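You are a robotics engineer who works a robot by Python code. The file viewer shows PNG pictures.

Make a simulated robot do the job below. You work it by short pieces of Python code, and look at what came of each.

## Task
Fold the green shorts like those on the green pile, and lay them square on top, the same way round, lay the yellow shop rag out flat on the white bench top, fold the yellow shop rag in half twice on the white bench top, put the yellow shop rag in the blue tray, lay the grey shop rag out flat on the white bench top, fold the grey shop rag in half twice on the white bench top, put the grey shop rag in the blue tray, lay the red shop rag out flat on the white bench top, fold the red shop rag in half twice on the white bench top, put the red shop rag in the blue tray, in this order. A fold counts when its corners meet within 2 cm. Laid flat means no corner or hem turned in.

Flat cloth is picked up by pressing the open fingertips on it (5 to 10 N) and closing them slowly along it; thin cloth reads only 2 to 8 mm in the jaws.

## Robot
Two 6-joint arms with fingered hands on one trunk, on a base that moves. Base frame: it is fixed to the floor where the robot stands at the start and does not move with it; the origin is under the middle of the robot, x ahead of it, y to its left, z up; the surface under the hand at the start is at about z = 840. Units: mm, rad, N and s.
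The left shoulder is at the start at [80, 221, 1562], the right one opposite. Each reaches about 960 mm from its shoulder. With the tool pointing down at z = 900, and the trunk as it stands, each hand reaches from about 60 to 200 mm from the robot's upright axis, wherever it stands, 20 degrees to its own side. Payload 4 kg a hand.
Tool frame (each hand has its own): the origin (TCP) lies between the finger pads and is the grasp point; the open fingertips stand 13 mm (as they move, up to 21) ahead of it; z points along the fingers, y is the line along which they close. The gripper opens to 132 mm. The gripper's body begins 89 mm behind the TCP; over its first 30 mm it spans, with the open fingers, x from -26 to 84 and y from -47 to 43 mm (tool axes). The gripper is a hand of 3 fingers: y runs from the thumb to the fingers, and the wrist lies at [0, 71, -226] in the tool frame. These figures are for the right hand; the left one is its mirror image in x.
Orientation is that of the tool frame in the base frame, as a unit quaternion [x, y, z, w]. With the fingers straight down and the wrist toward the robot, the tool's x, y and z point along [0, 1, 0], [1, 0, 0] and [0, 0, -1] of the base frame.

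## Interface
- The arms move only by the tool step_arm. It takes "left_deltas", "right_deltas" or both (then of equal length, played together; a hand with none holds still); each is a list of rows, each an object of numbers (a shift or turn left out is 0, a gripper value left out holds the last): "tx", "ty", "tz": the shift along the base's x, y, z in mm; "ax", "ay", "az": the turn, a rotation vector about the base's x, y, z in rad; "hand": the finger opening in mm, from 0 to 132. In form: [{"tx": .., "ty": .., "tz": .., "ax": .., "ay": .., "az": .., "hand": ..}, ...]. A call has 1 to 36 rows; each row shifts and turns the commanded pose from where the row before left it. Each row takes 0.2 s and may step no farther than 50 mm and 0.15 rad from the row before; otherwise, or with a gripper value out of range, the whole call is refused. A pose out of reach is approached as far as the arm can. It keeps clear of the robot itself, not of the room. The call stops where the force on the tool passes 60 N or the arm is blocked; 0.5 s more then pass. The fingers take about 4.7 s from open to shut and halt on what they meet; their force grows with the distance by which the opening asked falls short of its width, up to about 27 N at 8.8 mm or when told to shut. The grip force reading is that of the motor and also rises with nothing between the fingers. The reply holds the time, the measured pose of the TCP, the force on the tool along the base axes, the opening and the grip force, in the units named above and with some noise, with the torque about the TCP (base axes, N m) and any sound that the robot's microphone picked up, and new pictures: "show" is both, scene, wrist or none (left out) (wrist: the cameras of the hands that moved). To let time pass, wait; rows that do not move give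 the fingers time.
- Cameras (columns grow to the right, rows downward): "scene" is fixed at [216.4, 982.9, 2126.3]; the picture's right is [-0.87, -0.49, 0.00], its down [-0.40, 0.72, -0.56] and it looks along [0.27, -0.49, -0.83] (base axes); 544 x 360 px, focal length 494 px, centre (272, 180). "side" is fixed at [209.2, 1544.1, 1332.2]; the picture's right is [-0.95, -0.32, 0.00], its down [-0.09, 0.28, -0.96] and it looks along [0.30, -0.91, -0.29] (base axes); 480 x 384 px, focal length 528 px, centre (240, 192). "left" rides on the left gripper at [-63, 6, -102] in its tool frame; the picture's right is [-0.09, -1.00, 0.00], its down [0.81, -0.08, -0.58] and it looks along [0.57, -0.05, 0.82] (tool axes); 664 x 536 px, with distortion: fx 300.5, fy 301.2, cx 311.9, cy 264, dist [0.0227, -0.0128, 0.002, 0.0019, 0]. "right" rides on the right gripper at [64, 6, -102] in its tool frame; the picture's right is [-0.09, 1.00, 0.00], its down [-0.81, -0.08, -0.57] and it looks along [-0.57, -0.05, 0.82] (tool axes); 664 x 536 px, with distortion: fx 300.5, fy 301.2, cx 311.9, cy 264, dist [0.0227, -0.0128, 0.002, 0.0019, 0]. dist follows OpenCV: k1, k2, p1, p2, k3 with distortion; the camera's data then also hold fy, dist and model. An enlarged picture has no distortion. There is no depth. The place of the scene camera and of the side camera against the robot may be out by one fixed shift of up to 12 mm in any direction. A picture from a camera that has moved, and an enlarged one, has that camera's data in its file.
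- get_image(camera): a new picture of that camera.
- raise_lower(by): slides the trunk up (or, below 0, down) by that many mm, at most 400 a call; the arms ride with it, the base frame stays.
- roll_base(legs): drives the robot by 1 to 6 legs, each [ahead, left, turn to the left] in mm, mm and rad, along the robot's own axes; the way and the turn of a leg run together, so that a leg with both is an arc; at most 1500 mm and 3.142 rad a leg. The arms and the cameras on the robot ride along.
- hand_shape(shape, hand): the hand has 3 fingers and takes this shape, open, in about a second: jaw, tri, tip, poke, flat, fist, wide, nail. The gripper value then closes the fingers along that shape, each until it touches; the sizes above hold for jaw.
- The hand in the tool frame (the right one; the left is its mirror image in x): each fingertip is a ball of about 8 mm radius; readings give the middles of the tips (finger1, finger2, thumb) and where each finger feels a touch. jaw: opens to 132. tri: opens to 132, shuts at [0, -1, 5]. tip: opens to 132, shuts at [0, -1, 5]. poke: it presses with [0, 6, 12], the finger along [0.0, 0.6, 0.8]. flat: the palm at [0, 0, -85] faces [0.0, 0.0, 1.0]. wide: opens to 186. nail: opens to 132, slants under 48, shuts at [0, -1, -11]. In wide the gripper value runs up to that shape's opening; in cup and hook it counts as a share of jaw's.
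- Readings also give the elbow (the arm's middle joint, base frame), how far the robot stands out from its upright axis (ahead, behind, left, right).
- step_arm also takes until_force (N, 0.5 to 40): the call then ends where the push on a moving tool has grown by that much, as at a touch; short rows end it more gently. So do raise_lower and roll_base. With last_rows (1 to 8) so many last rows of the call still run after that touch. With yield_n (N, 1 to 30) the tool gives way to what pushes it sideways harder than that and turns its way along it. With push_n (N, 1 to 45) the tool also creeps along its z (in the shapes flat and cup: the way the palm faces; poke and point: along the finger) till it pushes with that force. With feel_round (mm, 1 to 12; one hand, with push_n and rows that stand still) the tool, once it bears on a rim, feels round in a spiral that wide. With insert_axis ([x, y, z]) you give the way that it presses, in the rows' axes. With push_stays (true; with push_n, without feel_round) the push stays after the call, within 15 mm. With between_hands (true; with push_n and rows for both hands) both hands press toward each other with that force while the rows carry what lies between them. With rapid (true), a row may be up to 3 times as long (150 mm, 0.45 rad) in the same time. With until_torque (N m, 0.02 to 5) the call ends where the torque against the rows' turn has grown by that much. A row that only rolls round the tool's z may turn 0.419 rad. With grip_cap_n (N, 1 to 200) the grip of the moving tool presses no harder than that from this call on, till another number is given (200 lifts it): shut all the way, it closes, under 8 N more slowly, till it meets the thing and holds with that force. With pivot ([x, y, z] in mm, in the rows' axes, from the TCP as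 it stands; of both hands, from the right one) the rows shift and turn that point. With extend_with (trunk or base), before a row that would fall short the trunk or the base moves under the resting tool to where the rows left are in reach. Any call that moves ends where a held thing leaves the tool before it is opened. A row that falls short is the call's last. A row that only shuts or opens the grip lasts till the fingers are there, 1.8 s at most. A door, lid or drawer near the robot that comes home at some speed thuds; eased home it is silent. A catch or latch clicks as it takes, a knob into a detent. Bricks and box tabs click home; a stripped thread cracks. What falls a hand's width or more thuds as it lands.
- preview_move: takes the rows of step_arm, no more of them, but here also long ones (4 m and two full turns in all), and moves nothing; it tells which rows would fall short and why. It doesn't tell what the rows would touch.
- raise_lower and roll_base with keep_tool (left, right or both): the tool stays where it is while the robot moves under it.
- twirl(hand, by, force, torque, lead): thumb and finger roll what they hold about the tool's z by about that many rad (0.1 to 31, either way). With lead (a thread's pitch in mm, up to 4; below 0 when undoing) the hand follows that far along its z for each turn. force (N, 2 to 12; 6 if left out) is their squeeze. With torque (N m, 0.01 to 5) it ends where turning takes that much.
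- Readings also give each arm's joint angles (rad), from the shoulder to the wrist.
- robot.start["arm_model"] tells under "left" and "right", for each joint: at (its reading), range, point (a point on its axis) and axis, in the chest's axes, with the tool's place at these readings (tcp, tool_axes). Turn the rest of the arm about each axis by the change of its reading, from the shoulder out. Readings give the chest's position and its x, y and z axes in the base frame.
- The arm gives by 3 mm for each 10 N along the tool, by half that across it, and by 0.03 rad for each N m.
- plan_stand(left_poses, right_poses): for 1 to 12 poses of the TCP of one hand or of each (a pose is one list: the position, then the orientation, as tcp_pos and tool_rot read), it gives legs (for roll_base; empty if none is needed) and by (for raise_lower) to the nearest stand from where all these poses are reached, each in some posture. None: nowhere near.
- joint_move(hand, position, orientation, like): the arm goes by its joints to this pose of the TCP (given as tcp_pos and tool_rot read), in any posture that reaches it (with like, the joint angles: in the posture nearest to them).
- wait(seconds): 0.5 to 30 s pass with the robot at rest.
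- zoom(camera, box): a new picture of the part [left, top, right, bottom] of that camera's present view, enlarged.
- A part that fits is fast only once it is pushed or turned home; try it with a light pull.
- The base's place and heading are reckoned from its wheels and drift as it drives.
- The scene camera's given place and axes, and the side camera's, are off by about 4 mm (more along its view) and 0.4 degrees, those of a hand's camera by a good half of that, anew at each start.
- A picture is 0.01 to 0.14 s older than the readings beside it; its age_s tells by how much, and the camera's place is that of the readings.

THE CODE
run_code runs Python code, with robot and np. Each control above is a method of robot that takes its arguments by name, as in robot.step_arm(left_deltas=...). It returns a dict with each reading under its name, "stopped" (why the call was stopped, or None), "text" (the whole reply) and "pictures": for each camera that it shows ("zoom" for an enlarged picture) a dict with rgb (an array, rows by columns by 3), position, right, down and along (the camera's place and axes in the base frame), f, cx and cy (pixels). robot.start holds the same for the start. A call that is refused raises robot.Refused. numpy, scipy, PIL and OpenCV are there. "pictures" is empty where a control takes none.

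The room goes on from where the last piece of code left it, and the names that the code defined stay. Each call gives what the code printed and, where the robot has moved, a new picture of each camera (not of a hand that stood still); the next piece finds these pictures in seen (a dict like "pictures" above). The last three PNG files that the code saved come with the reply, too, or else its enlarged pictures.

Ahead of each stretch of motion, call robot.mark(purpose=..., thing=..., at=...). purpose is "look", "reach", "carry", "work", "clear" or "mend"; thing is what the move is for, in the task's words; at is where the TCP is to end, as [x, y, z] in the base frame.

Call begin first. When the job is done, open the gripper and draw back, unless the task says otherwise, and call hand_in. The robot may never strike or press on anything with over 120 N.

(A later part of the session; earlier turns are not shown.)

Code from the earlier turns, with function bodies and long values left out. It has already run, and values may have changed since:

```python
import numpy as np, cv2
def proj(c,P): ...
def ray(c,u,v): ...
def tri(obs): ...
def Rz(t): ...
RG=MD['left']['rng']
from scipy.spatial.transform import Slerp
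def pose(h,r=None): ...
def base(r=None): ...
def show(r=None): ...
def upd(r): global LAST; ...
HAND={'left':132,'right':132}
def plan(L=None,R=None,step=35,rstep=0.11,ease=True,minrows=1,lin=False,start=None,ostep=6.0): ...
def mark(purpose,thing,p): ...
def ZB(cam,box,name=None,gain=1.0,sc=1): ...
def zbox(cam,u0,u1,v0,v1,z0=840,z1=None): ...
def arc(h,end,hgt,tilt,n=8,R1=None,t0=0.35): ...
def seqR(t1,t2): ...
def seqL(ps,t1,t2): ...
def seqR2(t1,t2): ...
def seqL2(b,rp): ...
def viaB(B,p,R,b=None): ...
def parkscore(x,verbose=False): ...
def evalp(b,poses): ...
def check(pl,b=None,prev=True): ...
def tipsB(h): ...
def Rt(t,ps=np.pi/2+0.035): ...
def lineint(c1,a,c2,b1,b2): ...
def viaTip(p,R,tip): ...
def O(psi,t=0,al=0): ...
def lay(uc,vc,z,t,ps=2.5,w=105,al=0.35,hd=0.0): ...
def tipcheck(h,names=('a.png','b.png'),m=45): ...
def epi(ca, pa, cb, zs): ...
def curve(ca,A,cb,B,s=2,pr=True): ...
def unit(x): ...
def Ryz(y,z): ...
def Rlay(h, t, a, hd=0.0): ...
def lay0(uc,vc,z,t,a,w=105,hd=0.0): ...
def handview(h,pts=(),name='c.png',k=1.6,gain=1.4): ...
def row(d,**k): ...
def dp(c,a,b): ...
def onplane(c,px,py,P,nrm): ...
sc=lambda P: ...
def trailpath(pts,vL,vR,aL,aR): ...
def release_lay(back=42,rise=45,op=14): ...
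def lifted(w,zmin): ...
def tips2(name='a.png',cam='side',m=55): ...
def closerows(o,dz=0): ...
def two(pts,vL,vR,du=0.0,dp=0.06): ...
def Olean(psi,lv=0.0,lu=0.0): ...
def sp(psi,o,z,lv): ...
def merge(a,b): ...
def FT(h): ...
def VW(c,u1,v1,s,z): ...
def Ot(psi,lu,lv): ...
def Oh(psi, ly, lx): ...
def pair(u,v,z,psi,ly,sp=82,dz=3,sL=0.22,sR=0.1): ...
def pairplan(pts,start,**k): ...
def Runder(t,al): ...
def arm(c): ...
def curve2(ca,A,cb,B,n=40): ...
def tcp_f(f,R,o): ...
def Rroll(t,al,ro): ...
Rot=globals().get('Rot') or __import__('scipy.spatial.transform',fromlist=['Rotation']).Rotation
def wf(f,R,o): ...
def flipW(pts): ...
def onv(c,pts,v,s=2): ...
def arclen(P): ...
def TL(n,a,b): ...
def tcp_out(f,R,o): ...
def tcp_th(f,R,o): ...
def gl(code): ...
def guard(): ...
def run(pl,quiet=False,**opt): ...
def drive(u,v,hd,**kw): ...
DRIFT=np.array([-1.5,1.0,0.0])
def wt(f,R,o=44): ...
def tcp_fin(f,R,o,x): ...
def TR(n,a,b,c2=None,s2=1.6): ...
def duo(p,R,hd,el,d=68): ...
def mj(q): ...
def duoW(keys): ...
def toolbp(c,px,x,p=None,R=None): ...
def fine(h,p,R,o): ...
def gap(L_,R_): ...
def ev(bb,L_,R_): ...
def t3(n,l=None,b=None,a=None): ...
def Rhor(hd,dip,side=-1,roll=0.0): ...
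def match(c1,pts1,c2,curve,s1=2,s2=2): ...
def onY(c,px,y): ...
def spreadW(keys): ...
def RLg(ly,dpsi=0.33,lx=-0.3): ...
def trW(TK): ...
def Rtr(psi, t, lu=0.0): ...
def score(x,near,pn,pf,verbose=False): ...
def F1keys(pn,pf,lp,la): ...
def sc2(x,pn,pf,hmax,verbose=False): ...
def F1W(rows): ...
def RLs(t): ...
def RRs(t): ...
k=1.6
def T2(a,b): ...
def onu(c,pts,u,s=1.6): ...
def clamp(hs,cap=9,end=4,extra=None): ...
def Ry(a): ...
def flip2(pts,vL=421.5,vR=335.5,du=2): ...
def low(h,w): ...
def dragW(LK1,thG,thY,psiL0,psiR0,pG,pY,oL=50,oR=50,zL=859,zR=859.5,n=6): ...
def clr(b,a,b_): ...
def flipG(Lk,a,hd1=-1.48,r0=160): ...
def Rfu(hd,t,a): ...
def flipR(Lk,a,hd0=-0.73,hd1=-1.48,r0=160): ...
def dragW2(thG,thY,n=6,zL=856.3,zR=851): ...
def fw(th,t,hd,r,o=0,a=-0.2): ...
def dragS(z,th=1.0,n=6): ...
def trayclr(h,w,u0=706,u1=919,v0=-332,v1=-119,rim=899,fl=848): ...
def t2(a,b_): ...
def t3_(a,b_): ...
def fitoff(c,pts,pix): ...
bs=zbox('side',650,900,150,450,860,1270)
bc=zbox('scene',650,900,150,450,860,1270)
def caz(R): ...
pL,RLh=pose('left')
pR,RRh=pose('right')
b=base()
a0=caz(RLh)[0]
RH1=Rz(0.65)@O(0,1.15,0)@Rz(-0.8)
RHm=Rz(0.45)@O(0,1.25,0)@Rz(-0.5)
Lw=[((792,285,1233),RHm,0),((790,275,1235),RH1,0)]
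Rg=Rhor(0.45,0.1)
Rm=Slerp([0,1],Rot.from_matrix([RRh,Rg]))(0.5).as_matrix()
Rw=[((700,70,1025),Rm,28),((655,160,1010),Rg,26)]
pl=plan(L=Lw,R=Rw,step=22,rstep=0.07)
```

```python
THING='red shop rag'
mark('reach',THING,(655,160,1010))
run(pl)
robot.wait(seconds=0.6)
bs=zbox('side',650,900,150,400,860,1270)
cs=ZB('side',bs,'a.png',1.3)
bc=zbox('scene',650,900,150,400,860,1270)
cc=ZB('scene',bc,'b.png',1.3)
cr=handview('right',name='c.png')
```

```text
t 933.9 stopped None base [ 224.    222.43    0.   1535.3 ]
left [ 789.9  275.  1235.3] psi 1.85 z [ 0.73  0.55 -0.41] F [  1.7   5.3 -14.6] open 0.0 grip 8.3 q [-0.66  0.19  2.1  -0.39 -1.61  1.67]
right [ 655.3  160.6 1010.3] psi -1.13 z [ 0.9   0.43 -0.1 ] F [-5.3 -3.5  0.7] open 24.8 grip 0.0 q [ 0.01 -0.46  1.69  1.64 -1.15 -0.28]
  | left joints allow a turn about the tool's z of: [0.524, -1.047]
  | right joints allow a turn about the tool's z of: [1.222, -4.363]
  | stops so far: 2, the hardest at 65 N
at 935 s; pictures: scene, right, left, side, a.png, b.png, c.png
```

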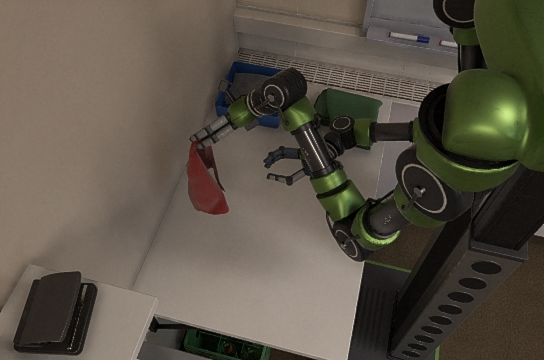

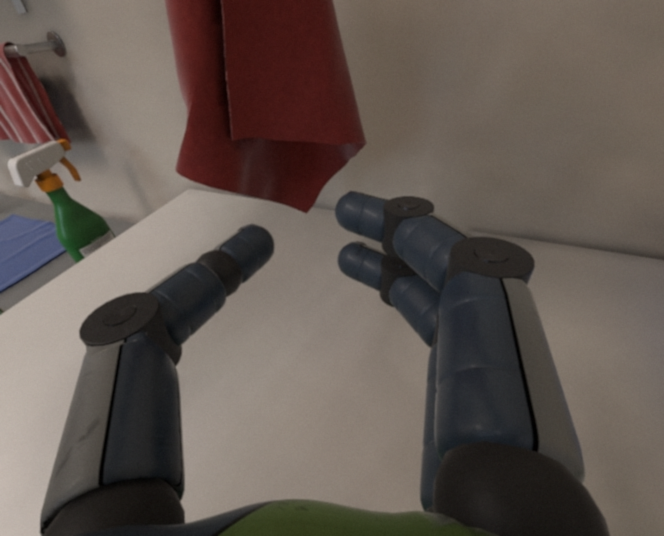

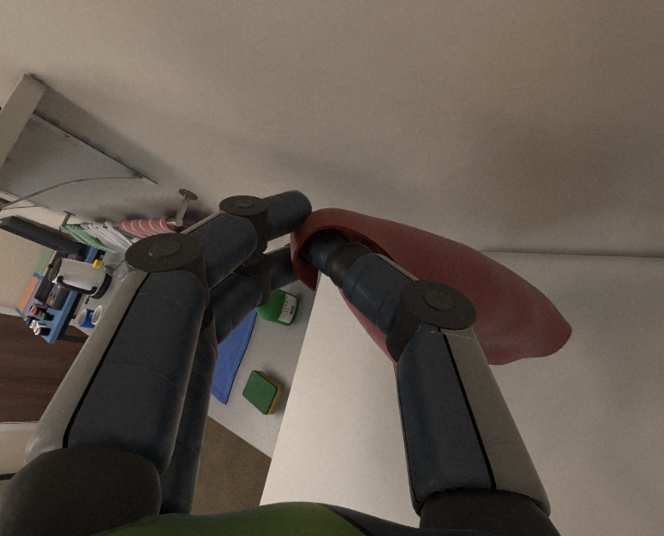

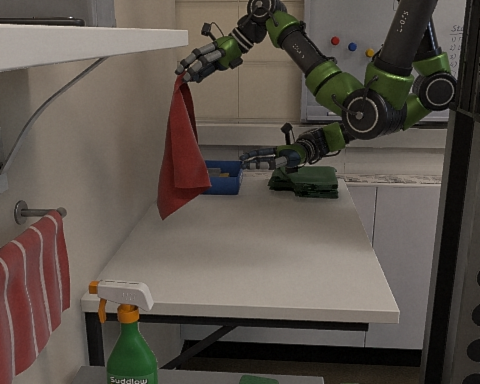

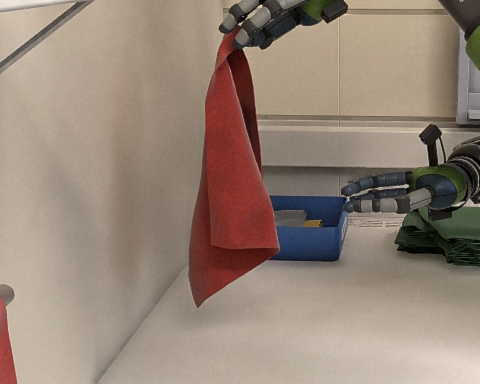

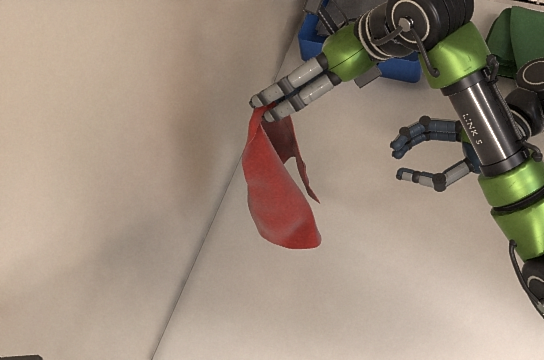

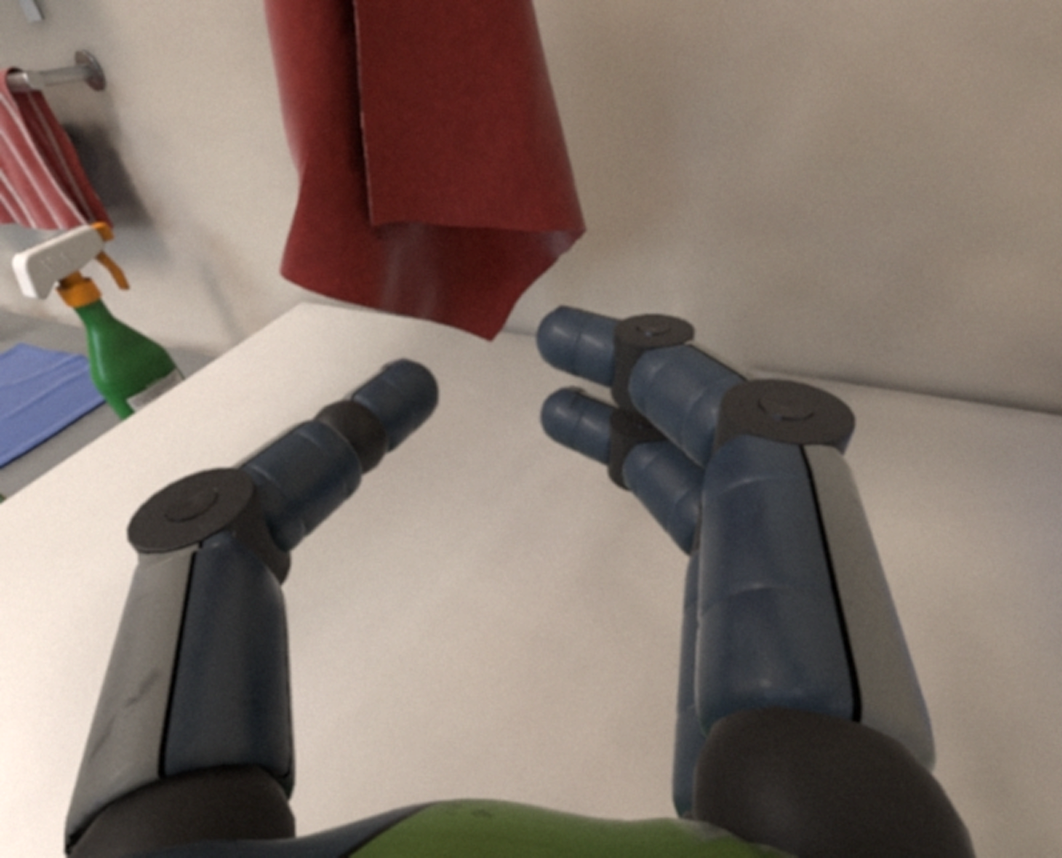

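```python
C=arm(cc);Sd=arm(cs)
print('tip',tri([(cr,371/k,226/k),(C,319.5,203)]))
for n,(x,y) in dict(tip=(371,226),h1=(420,222),h2=(500,230),h3=(583,231),bot=(491,340),oth=(281,274),up1=(363,130),up2=(355,5)).items():
    d=ray(cr,x/k,y/k);o=cr['position']
    print(n,[ (int(s),np.round(proj(C,o+d*s)).astype(int).tolist(),np.round(o+d*s).astype(int).tolist()) for s in(200,230,260,290,320)])
c2=ZB('scene',[170,130,250,225],'a.png',1.5)
c3=ZB('side',[150,120,225,230],'b.png',1.5)
```

```text
tip (array([ 745.8,  262.1, 1017.1]), [2.8, 2.8])
tip [(200, [345, 193], [717, 240, 1026]), (230, [326, 204], [739, 259, 1018]), (260, [308, 215], [760, 278, 1009]), (290, [289, 226], [782, 297, 1001]), (320, [271, 237], [804, 316, 992])]
h1 [(200, [340, 183], [728, 226, 1025]), (230, [321, 193], [751, 242, 1016]), (260, [302, 202], [775, 259, 1007]), (290, [283, 212], [798, 276, 999]), (320, [264, 221], [821, 292, 990])]
h2 [(200, [337, 168], [742, 199, 1019]), (230, [317, 176], [767, 212, 1009]), (260, [298, 183], [792, 224, 999]), (290, [279, 190], [818, 237, 990]), (320, [261, 197], [843, 250, 980])]
h3 [(200, [335, 151], [752, 169, 1016]), (230, [316, 156], [779, 178, 1006]), (260, [298, 161], [806, 186, 996]), (290, [279, 165], [833, 194, 986]), (320, [261, 170], [861, 202, 976])]
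bot [(200, [351, 185], [722, 198, 981]), (230, [334, 194], [745, 211, 966]), (260, [318, 204], [768, 223, 951]), (290, [302, 213], [790, 236, 935]), (320, [286, 222], [813, 248, 920])]
oth [(200, [360, 214], [689, 263, 1018]), (230, [343, 228], [706, 285, 1008]), (260, [327, 243], [724, 308, 998]), (290, [311, 257], [741, 330, 988]), (320, [294, 272], [759, 352, 978])]
up1 [(200, [337, 180], [725, 240, 1056]), (230, [317, 189], [748, 259, 1052]), (260, [297, 198], [771, 278, 1048]), (290, [277, 208], [794, 297, 1043]), (320, [257, 217], [817, 315, 1039])]
up2 [(200, [333, 163], [731, 236, 1088]), (230, [312, 170], [755, 255, 1089]), (260, [290, 177], [778, 273, 1089]), (290, [269, 184], [802, 291, 1090]), (320, [247, 192], [826, 309, 1091])]
at 936 s; pictures: a.png, b.png
```

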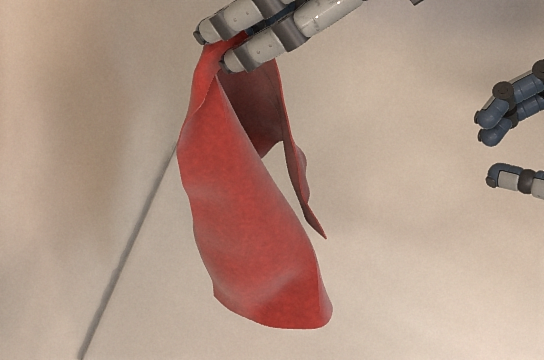

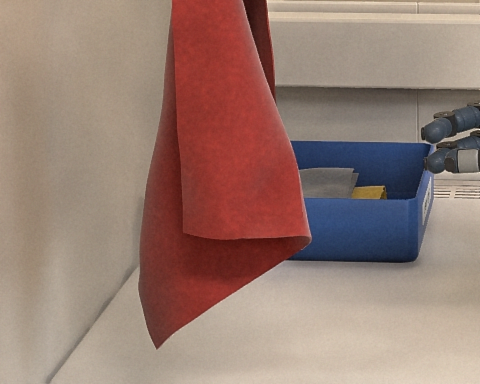

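```python
print(RG)
pL,RLh=pose('left');b=base()
for yaw in (0.95,1.15,1.35,1.55):
    print(yaw,[ev(b,((790,v,1235),Rz(yaw)@O(0,t,0)@Rz(r)),((700,200,1020),Rhor(0.3,0.1))).split()[0] for t,r in((1.15,-0.8),(1.3,-0.8),(1.2,-1.0)) for v in(200,275,350)])
for hd in(0.3,0.1,-0.1,-0.3,-0.5,-0.7):
    for dip in (0.0,0.2,0.4):
        out=[]
        for v in(170,245):
            o,cc_=evalp(b,{'left':(pL,RLh),'right':(np.array([765,v,1030.]),Rhor(hd,dip))})
            out.append((np.round(o['right'][0],2).tolist(),round(o['right'][1],2),round(cc_)))
        print(hd,dip,out)
```

```text
[[-1.8675   1.8675 ]
 [-1.15192  2.16421]
 [ 0.03491  2.56563]
 [-2.86234  2.86234]
 [-2.00713  2.00713]
 [-3.00197  3.00197]]
0.95 ['L0.33/4', 'L0.33/4', 'L0.34/4', 'L0.40/4', 'L0.41/4', 'L0.45/4', 'L0.46/4', 'L0.48/4', 'L0.51/2']
1.15 ['L0.27/4', 'L0.27/4', 'L0.28/4', 'L0.31/4', 'L0.33/4', 'L0.36/4', 'L0.38/4', 'L0.40/4', 'L0.43/4']
1.35 ['L0.21/4', 'L0.20/4', 'L0.22/4', 'L0.24/4', 'L0.24/4', 'L0.28/4', 'L0.30/4', 'L0.31/4', 'L0.35/4']
1.55 ['L0.16/4', 'L0.14/4', 'L0.16/4', 'L0.17/4', 'L0.16/4', 'L0.19/4', 'L0.22/4', 'L0.23/4', 'L0.26/4']
0.3 0.0 [([-0.13, -0.22, 1.51, 1.8, -0.9, -0.36], np.float64(0.59), 138), ([-0.38, -0.17, 1.46, 1.94, -0.67, -0.46], np.float64(0.71), 127)]
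0.3 0.2 [([-0.13, -0.25, 1.67, 1.5, -0.87, 0.06], np.float64(0.55), 116), ([-0.38, -0.2, 1.63, 1.51, -0.62, 0.1], np.float64(0.68), 106)]
0.3 0.4 [([-0.14, -0.24, 1.79, 1.21, -0.93, 0.47], np.float64(0.57), 98), ([-0.38, -0.19, 1.74, 1.11, -0.71, 0.61], np.float64(0.69), 88)]
0.1 0.0 [([-0.3, -0.26, 1.54, 2.05, -0.57, -0.55], np.float64(0.6), 133), ([-0.55, -0.18, 1.47, 2.39, -0.37, -0.85], np.float64(0.47), 130)]
0.1 0.2 [([-0.29, -0.28, 1.7, 1.54, -0.51, 0.08], np.float64(0.57), 112), ([-0.54, -0.2, 1.63, 1.52, -0.27, 0.14], np.float64(0.71), 108)]
0.1 0.4 [([-0.28, -0.27, 1.82, 1.07, -0.61, 0.67], np.float64(0.58), 93), ([-0.52, -0.19, 1.75, 0.81, -0.42, 0.97], np.float64(0.71), 89)]
-0.1 0.0 [([-0.48, -0.25, 1.53, 2.73, -0.31, -1.18], np.float64(0.13), 130), ([-0.7, -0.14, 1.43, -2.8, -0.29, -1.9], np.float64(0.07), 134)]
-0.1 0.2 [([-0.47, -0.28, 1.69, 1.58, -0.14, 0.1], np.float64(0.65), 108), ([-0.69, -0.17, 1.6, -1.41, -0.08, 3.13], np.float64(-0.12), 112)]
-0.1 0.4 [([-0.44, -0.27, 1.81, 0.6, -0.34, 1.2], np.float64(0.65), 90), ([-0.66, -0.16, 1.72, -0.06, -0.29, 1.9], np.float64(0.75), 86)]
-0.3 0.0 [([-0.63, -0.19, 1.48, -2.43, -0.36, -2.25], np.float64(0.43), 128), ([-0.81, -0.06, 1.36, -2.13, -0.49, -2.53], np.float64(0.47), 122)]
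-0.3 0.2 [([-0.62, -0.22, 1.65, -1.53, -0.21, -3.02], np.float64(-0.02), 106), ([-0.8, -0.1, 1.53, -1.51, -0.39, -3.02], np.float64(-0.02), 91)]
-0.3 0.4 [([-0.58, -0.22, 1.78, -0.46, -0.32, 2.32], np.float64(0.69), 88), ([-0.77, -0.1, 1.66, -0.82, -0.43, 2.71], np.float64(0.3), 63)]
-0.5 0.0 [([-0.74, -0.11, 1.4, -1.99, -0.6, -2.64], np.float64(0.36), 127), ([-0.89, 0.04, 1.24, -1.9, -0.74, -2.71], np.float64(0.3), 99)]
-0.5 0.2 [([-0.73, -0.14, 1.57, -1.51, -0.52, -3.0], np.float64(0.0), 106), ([-0.88, 0.0, 1.42, -1.51, -0.66, -2.97], np.float64(0.03), 78)]
-0.5 0.4 [([-0.69, -0.15, 1.71, -0.97, -0.53, 2.88], np.float64(0.13), 78), ([-0.84, -0.01, 1.56, -1.09, -0.66, 3.02], np.float64(-0.02), 51)]
-0.7 0.0 [([-0.81, 0.01, 1.28, -1.83, -0.85, -2.76], np.float64(0.24), 120), ([-0.93, 0.18, 1.07, -1.8, -0.97, -2.75], np.float64(0.25), 76)]
-0.7 0.2 [([-0.8, -0.03, 1.46, -1.5, -0.78, -2.96], np.float64(0.04), 93), ([-0.92, 0.13, 1.28, -1.51, -0.9, -2.92], np.float64(0.08), 60)]
-0.7 0.4 [([-0.76, -0.05, 1.61, -1.14, -0.77, 3.1], np.float64(-0.09), 66), ([-0.89, 0.1, 1.44, -1.2, -0.88, -3.09], np.float64(-0.09), 42)]
at 936 s; pictures: none, as the robot has not moved
```

```python
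RH2=Rz(1.35)@O(0,1.17,0)@Rz(-0.83)
Lw=[((790,255,1235),RH2,0)]
Rw=[((660,195,1040),Rhor(0.2,0.3),26),((668,222,1065),Rhor(-0.08,0.37),26)]
Lw=[((790,265,1235),Rz(1.0)@O(0,1.16,0)@Rz(-0.815),0)]+Lw
pl=plan(L=Lw,R=Rw,step=18,rstep=0.055)
ok=check(pl)
print(gap((np.array(Lw[-1][0],float),Lw[-1][1],0),(np.array(Rw[-1][0],float),Rw[-1][1],26)))
print(clr(base(),Lw[-1],((783,218,1030),Rhor(-0.1,0.37))),ev(base(),Lw[-1],((783,218,1030),Rhor(-0.1,0.37))))
```

```text
rows 15 margin(row,joint) {'left': (0.22, 15, 4), 'right': (0.28, 0, 1)} clear (26, 15)
every row is in reach
(np.float64(154.6), 12, 62)
71 L0.22/4 R0.74/2
at 936 s; pictures: scene, side
```

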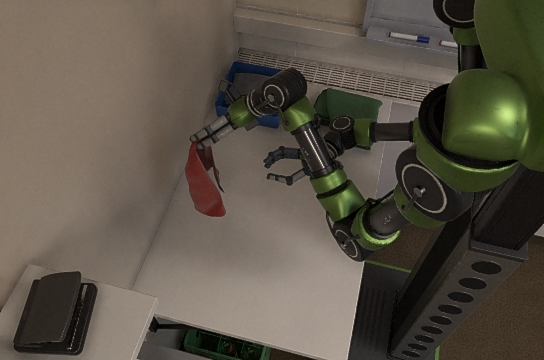

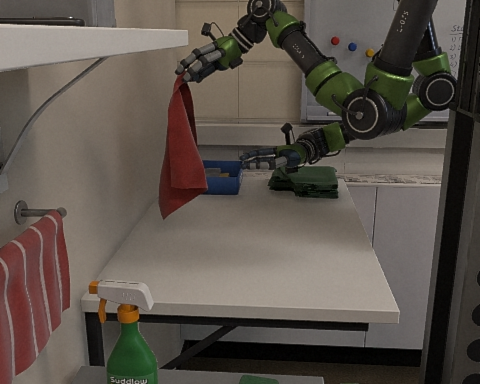

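```python
Rw=[((668,185,1022),Rhor(0.2,0.25),26),((683,205,1035),Rhor(-0.03,0.33),26)]
pl=plan(L=Lw,R=Rw,step=18,rstep=0.055)
ok=check(pl)
if ok and clr(base(),Lw[-1],Rw[-1])>45:
    mark('reach',THING,Rw[-1][0])
    run(pl)
    robot.wait(seconds=1.0)
    cs=ZB('side',zbox('side',650,900,130,380,860,1270),'a.png',1.3)
    cc=ZB('scene',[160,105,275,225],'b.png',1.4)
    cr=handview('right',name='c.png')
```

```text
rows 15 margin(row,joint) {'left': (0.22, 15, 4), 'right': (0.28, 0, 1)} clear (72, 15)
every row is in reach
t 939.3 stopped None base [ 224.7   221.94    0.   1535.3 ]
left [ 790.   253.6 1234.8] psi 2.57 z [ 0.2  0.9 -0.4] F [  0.5   5.6 -16.9] open 0.0 grip 8.4 q [-0.74  0.52  1.58 -0.8  -1.8   2.31]
right [ 683.7  204.4 1034.5] psi -1.6 z [ 0.95 -0.03 -0.32] F [-6.2 -3.2  0.8] open 24.8 grip 0.1 q [-0.7  -0.43  1.91  0.01 -0.15  1.78]
  | left joints allow a turn about the tool's z of: [0.349, -0.698]
  | right joints allow a turn about the tool's z of: [0.0, -1.396]
  | stops so far: 2, the hardest at 65 N
at 941 s; pictures: scene, right, left, side, a.png, b.png, c.png
```

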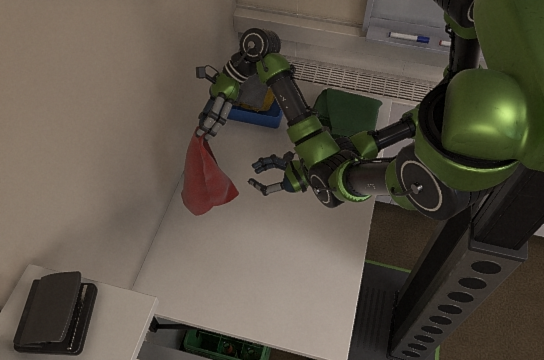

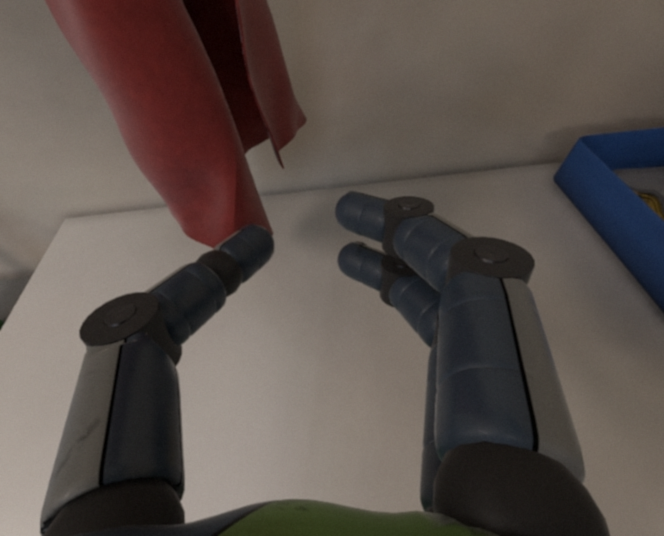

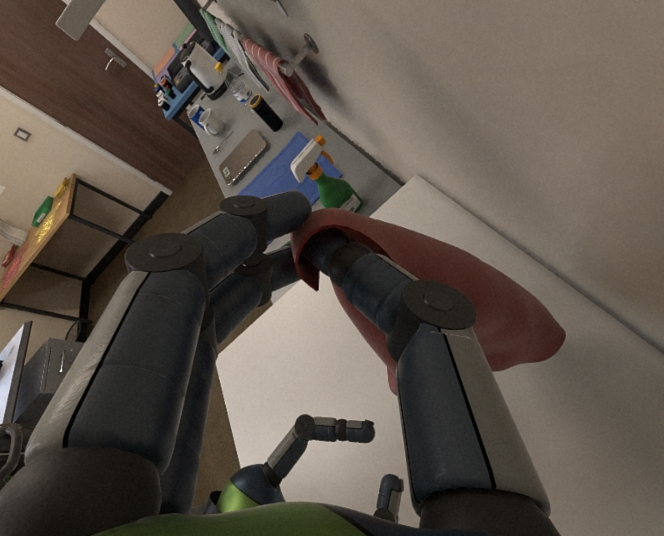

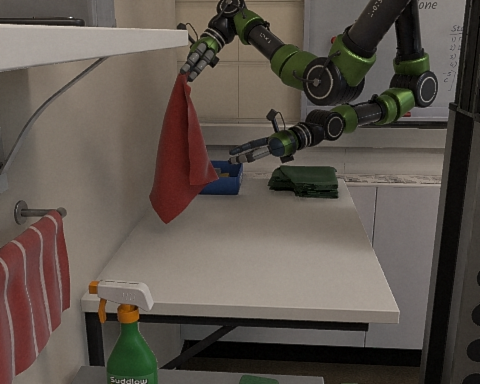

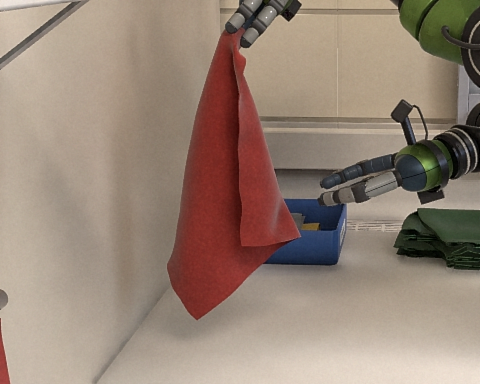

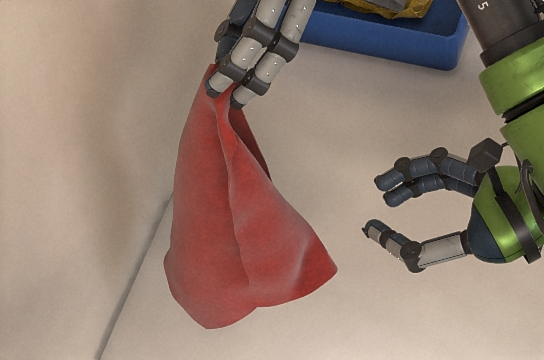

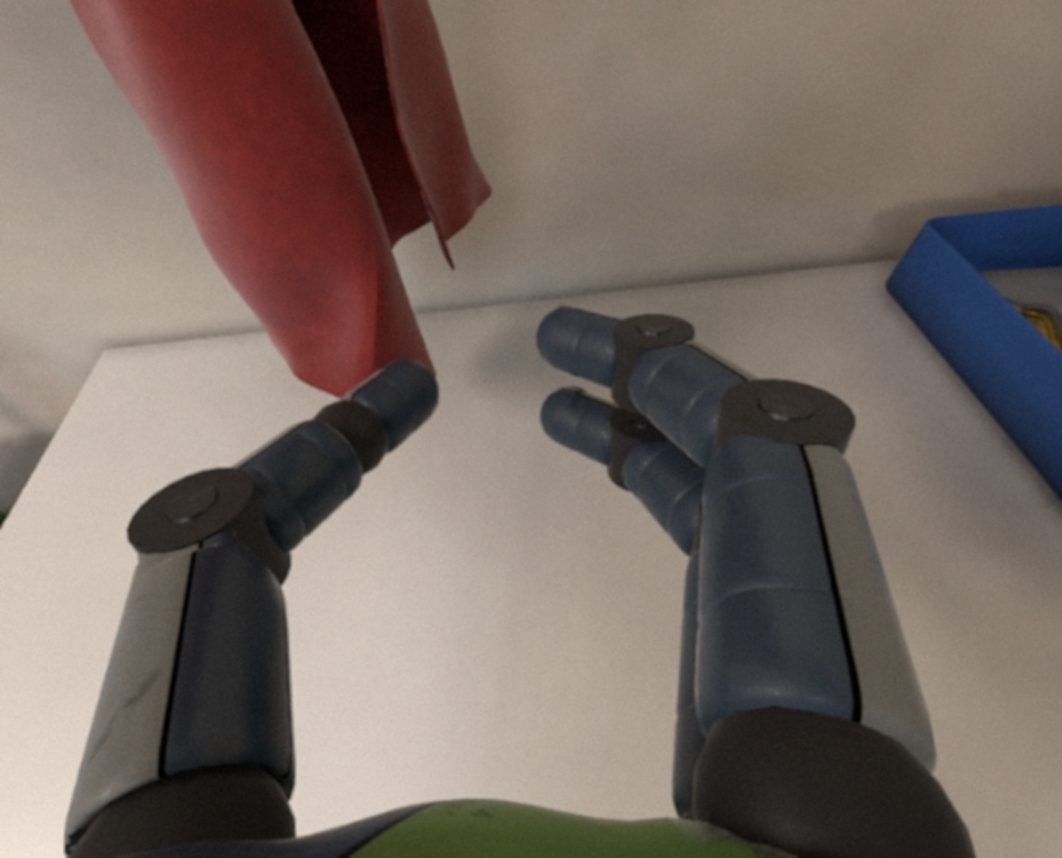

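```python
C=arm(cc);Sd=arm(cs)
print('fold',tri([(C,337,268),(Sd,300,237)]), 'other corner',tri([(C,255,307),(Sd,241,246)]))
for n,(x,y) in dict(tip=(453,268),hem=(491,191),up1=(430,205),up2=(397,110),up3=(380,10)).items():
    d=ray(cr,x/k,y/k);o=cr['position']
    print(n,[np.round(o+d*s).astype(int).tolist() for s in(170,190,210,230,260)])
robot.wait(seconds=1.5)
cr=handview('right',name='c.png')
cl=handview('left',name='b.png')
cc=ZB('scene',[160,105,275,225],'a.png',1.4)
print(tipsB('right'))
```

```text
fold (array([719.3, 244.9, 991.5]), [0.5, 0.5]) other corner (array([780.3, 303.5, 994.8]), [3.6, 3.6])
tip [[745, 217, 1029], [762, 219, 1018], [778, 221, 1006], [794, 222, 994], [818, 225, 977]]
hem [[758, 202, 1047], [775, 202, 1038], [793, 202, 1028], [810, 202, 1019], [837, 202, 1005]]
up1 [[756, 221, 1046], [773, 224, 1037], [790, 226, 1027], [808, 229, 1017], [834, 232, 1003]]
up2 [[766, 226, 1070], [784, 229, 1063], [803, 233, 1057], [821, 236, 1050], [849, 240, 1040]]
up3 [[772, 226, 1091], [791, 229, 1087], [811, 232, 1083], [830, 235, 1078], [859, 239, 1072]]
[[ 691.91541834  182.9950035  1043.86416183]
 [ 684.45968448  184.39798192 1022.22383641]
 [ 688.56177217  225.80225881 1033.35930818]]
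at 944 s; pictures: scene, side, c.png, b.png, a.png
```

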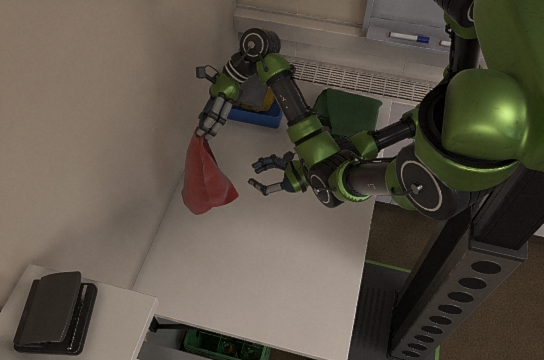

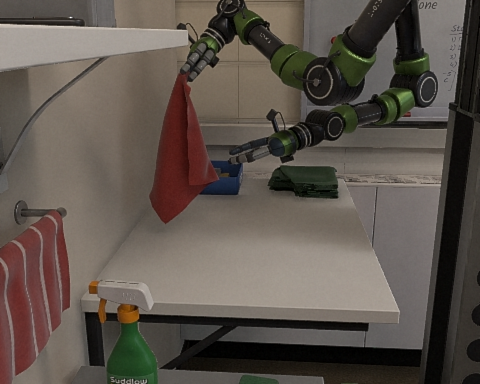

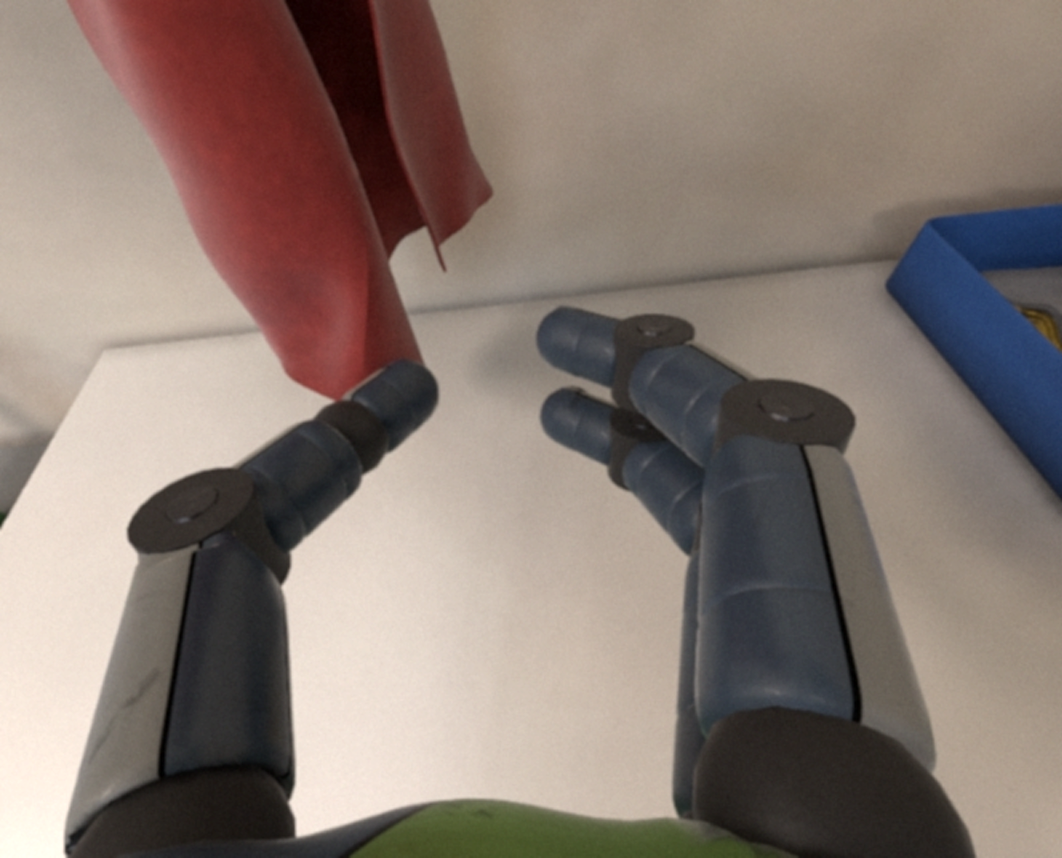

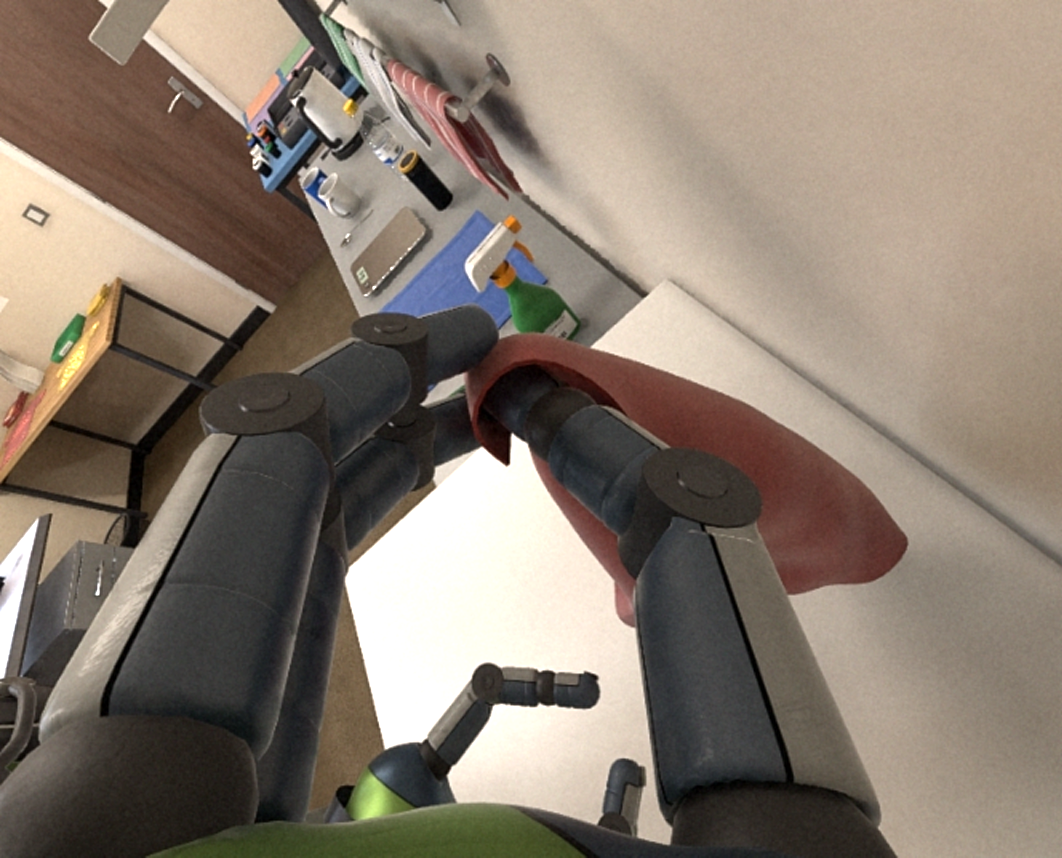

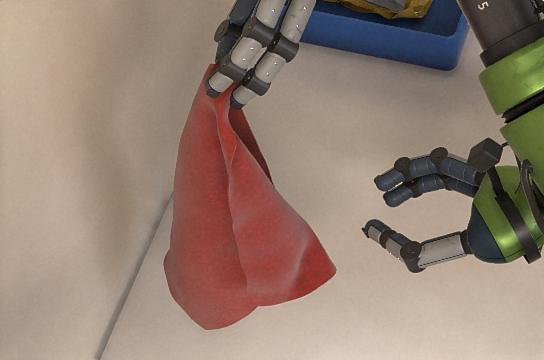

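```python
Rw=[((730,206,1040),Rhor(0.08,0.35),26),((750,213,1039),Rhor(0.13,0.35),26),((766,217,1036),Rhor(0.15,0.35),26)]
pl=plan(R=Rw,step=10,rstep=0.03)
if check(pl):
    mark('reach',THING,(781,219,1034))
    run(pl)
    cr=handview('right',pts=[(762,220,1018)],name='c.png')
    cc=ZB('scene',[160,105,275,225],'a.png',1.4)
    cs=ZB('side',[150,110,270,230],'b.png',1.4)
```

```text
rows 11 margin(row,joint) {'right': (0.64, 8, 2)} clear (73, 0)
every row is in reach
t 946.8 stopped None base [ 224.94  222.09    0.   1535.3 ]
left [ 789.9  253.6 1235. ] psi 2.57 z [ 0.2  0.9 -0.4] F [  1.8   6.1 -16.4] open 0.0 grip 8.4 q [-0.74  0.52  1.58 -0.8  -1.8   2.31]
right [ 765.5  217.8 1035.8] psi -1.43 z [ 0.93  0.14 -0.34] F [-6.1 -3.1  0.7] open 24.8 grip 0.0 q [-0.41 -0.25  1.78  1.07 -0.51  0.66]
  | right joints allow a turn about the tool's z of: [0.349, -1.396]
  | stops so far: 2, the hardest at 65 N
at 948 s; pictures: scene, right, side, c.png, a.png, b.png
```

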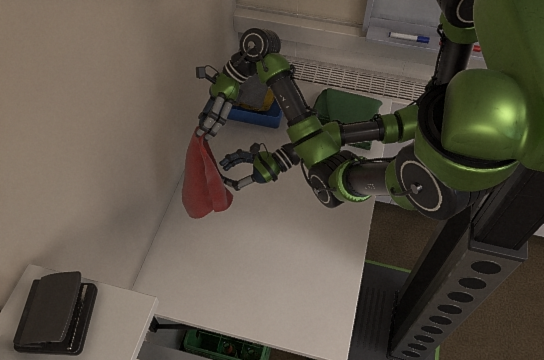

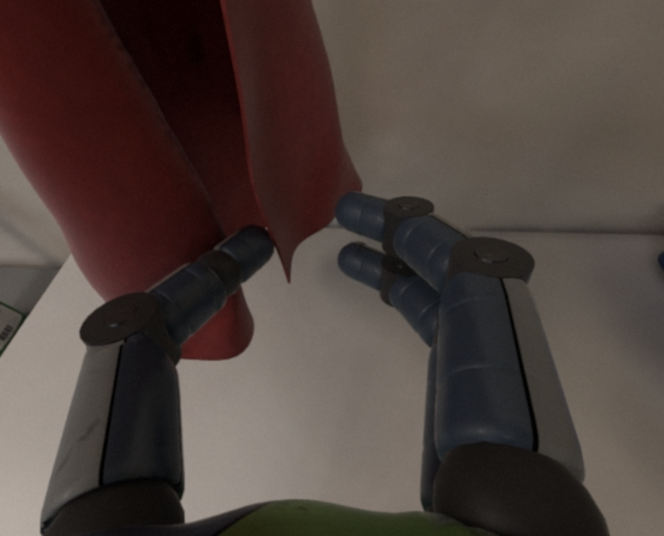

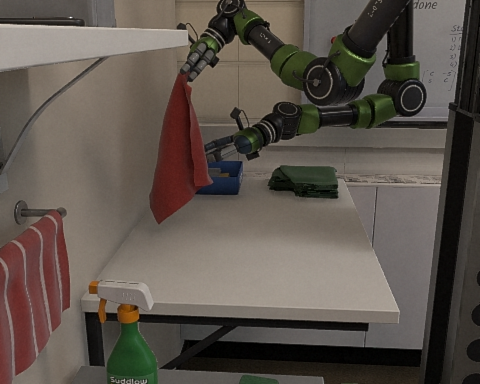

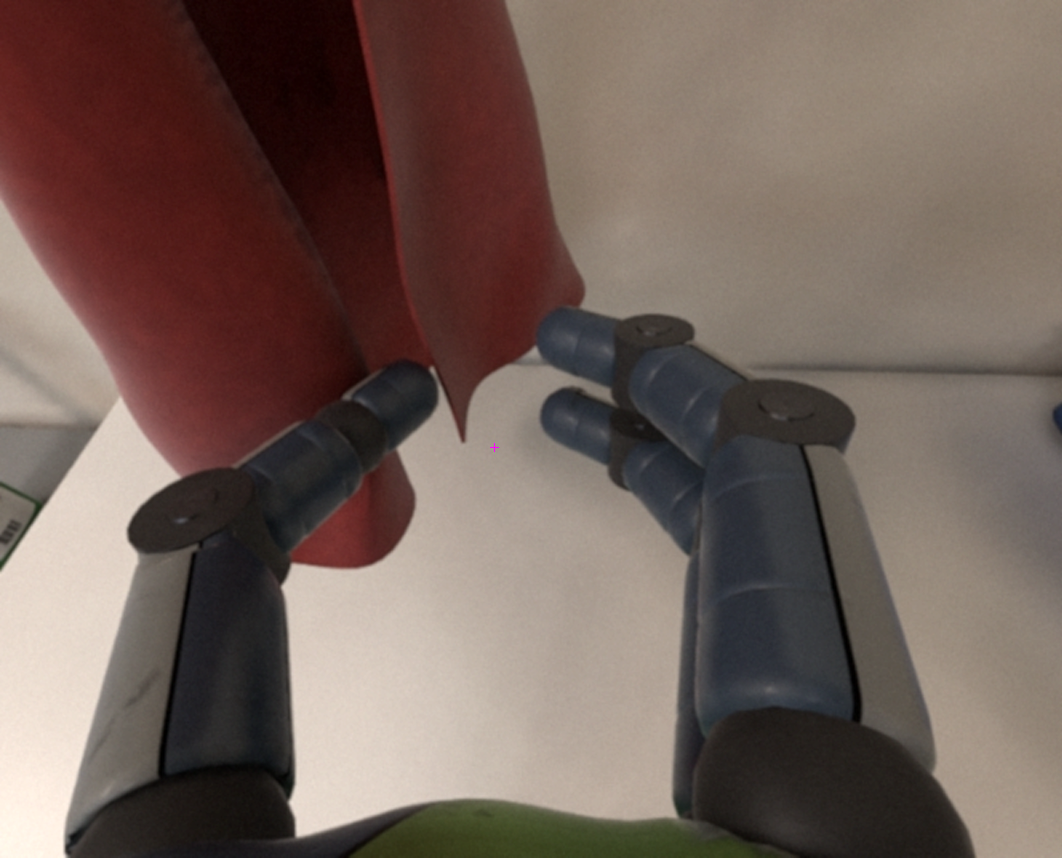

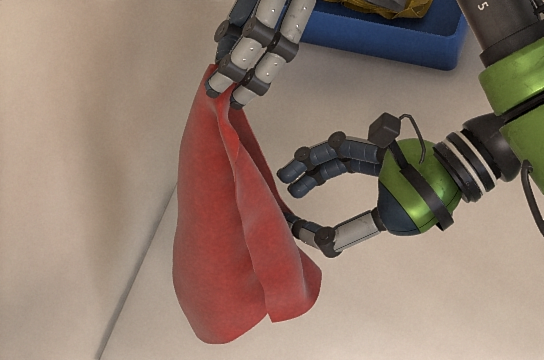

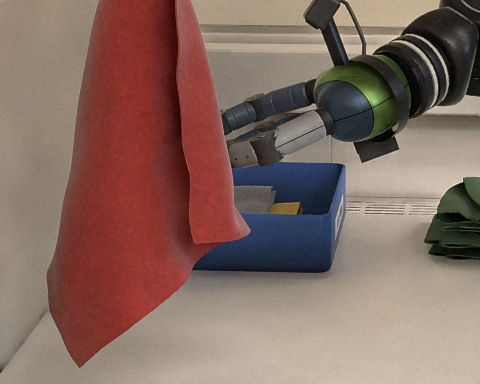

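```python
Rw=[((770,222,1035.5),Rhor(0.15,0.35),26),((782,226,1034),Rhor(0.15,0.35),26)]
pl=plan(R=Rw,step=6,rstep=0.03)
run(pl)
cr=handview('right',pts=[(762,228,1018)],name='c.png')
cc=ZB('scene',[160,105,275,225],'a.png',1.4)
```

```text
t 951.7 stopped None base [ 225.16  222.13    0.   1535.3 ]
left [ 790.   253.7 1235. ] psi 2.57 z [ 0.2  0.9 -0.4] F [  1.4   5.7 -16. ] open 0.0 grip 7.8 q [-0.74  0.52  1.58 -0.8  -1.8   2.31]
right [ 781.8  225.8 1033.8] psi -1.42 z [ 0.93  0.14 -0.34] F [-6.2 -3.1  0.6] open 24.8 grip 0.1 q [-0.41 -0.2   1.74  1.07 -0.52  0.66]
  | right joints allow a turn about the tool's z of: [0.349, -1.571]
  | stops so far: 2, the hardest at 65 N
at 952 s; pictures: scene, right, side, c.png, a.png
```

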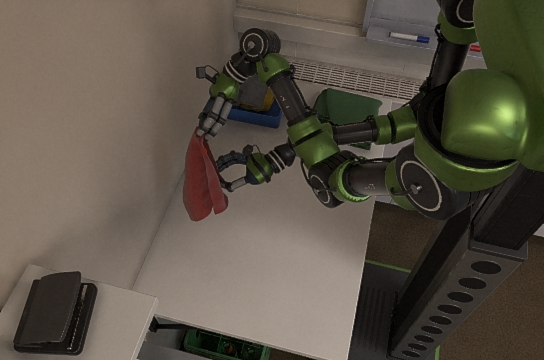

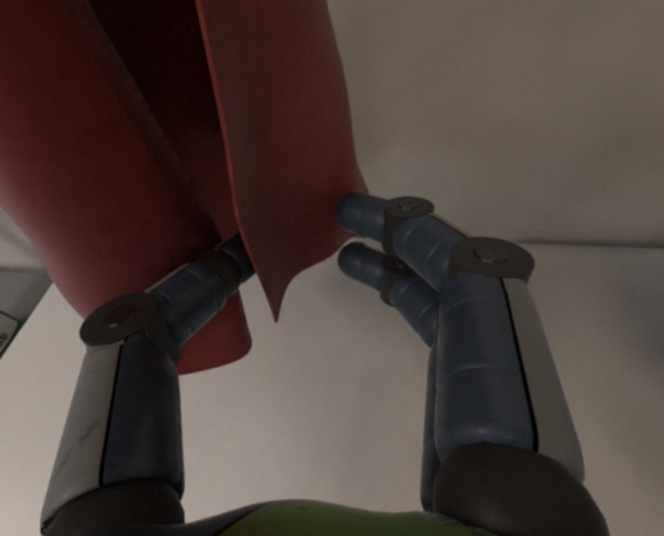

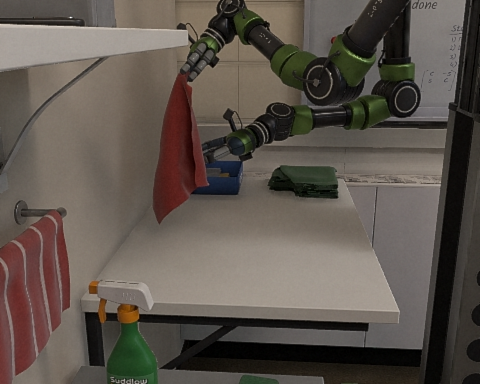

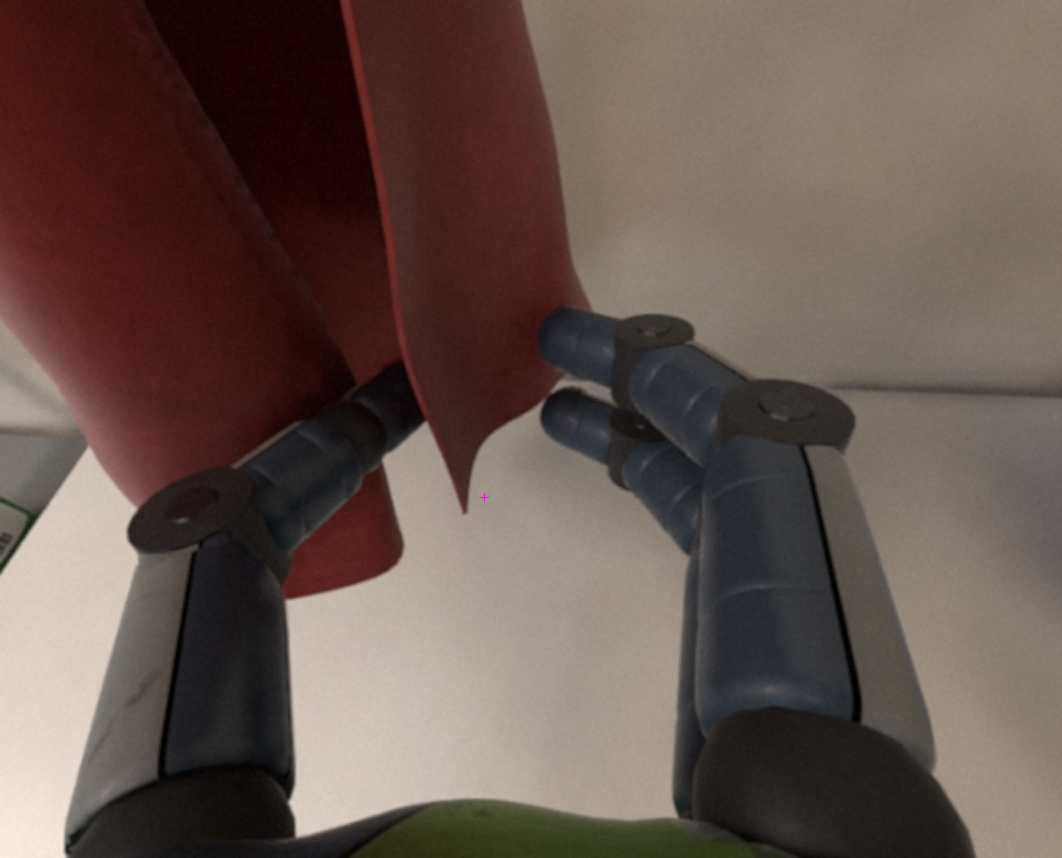

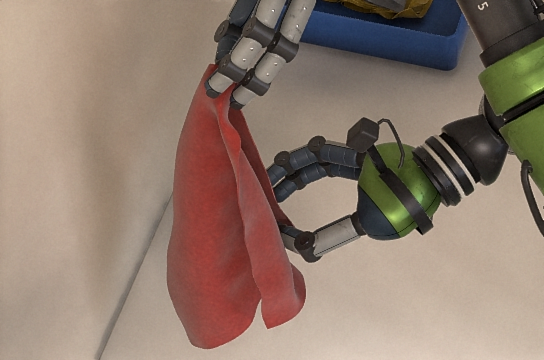

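```python
p,R=pose('right')
def rayT(c,x,y,p,R,ss):
    d=ray(c,x/k,y/k);o=c['position']
    return [np.round(R.T@(o+d*s-p)).astype(int).tolist() for s in ss]
for n,xy in dict(tip=(465,513),kink=(485,437),h=(545,392),t1=(425,415),t2=(398,320),t3=(375,170)).items():
    print(n,rayT(cr,*xy,p,R,(95,105,115,125,140)))
# earlier camera poses
def camat(pp,RR):
    c=dict(cr);M=RR@R.T
    c['position']=pp+M@(cr['position']-p)
    for kk in('right','down','along'): c[kk]=M@cr[kk]
    return c
c1=camat(np.array([683.7,204.4,1034.5]),Rhor(-0.03,0.33));c2=camat(np.array([765.5,217.8,1035.8]),Rhor(0.15,0.35))
print(tri([(c1,449/k,269/k),(c2,463/k,441/k)]),tri([(c1,449/k,269/k),(cr,465/k,513/k)]),tri([(c2,463/k,441/k),(cr,465/k,513/k)]))
```

```text
tip [[-3, -7, -35], [-10, -8, -29], [-17, -9, -22], [-24, -11, -15], [-35, -13, -4]]
kink [[7, -2, -26], [1, -3, -18], [-5, -4, -10], [-11, -4, -2], [-19, -6, 10]]
h [[14, 11, -21], [8, 11, -13], [3, 12, -4], [-2, 12, 4], [-10, 13, 17]]
t1 [[12, -13, -24], [7, -15, -16], [2, -17, -8], [-4, -19, 1], [-12, -22, 13]]
t2 [[29, -16, -16], [26, -19, -7], [22, -21, 2], [18, -23, 11], [13, -27, 25]]
t3 [[54, -16, -10], [53, -18, 0], [52, -21, 10], [50, -23, 19], [49, -26, 34]]
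(array([ 761.2,  223.9, 1019.5]), [4.6, 4.6]) (array([ 753.7,  224.7, 1024.8]), [6.2, 6.2]) (array([ 745.4,  224.1, 1046.6]), [2.2, 2.2])
at 952 s; pictures: none, as the robot has not moved
```

```python
p,R=pose('right')
d=R@np.array([3.5,-3,4.0])
r=upd(robot.step_arm(right_deltas=[row(d/2,hand=22),row(d/2,hand=17),{'hand':12},{'hand':7},{'hand':0}],grip_cap_n=8))
HAND['right']=0
show()
cr=handview('right',name='c.png')
```

```text
t 955.7 stopped None base [ 225.06  222.16    0.   1535.3 ]
left [ 789.9  253.7 1235. ] psi 2.57 z [ 0.2  0.9 -0.4] F [  1.2   5.6 -17. ] open 0.0 grip 8.1 q [-0.74  0.52  1.58 -0.8  -1.8   2.31]
right [ 786.7  229.4 1035.8] psi -1.42 z [ 0.93  0.14 -0.34] F [-5.8 -3.3  0.9] open 0.0 grip 8.1 q [-0.42 -0.18  1.73  1.05 -0.52  0.67]
  | right joints allow a turn about the tool's z of: [0.349, -1.571]
  | stops so far: 2, the hardest at 65 N
at 956 s; pictures: scene, right, side, c.png
```

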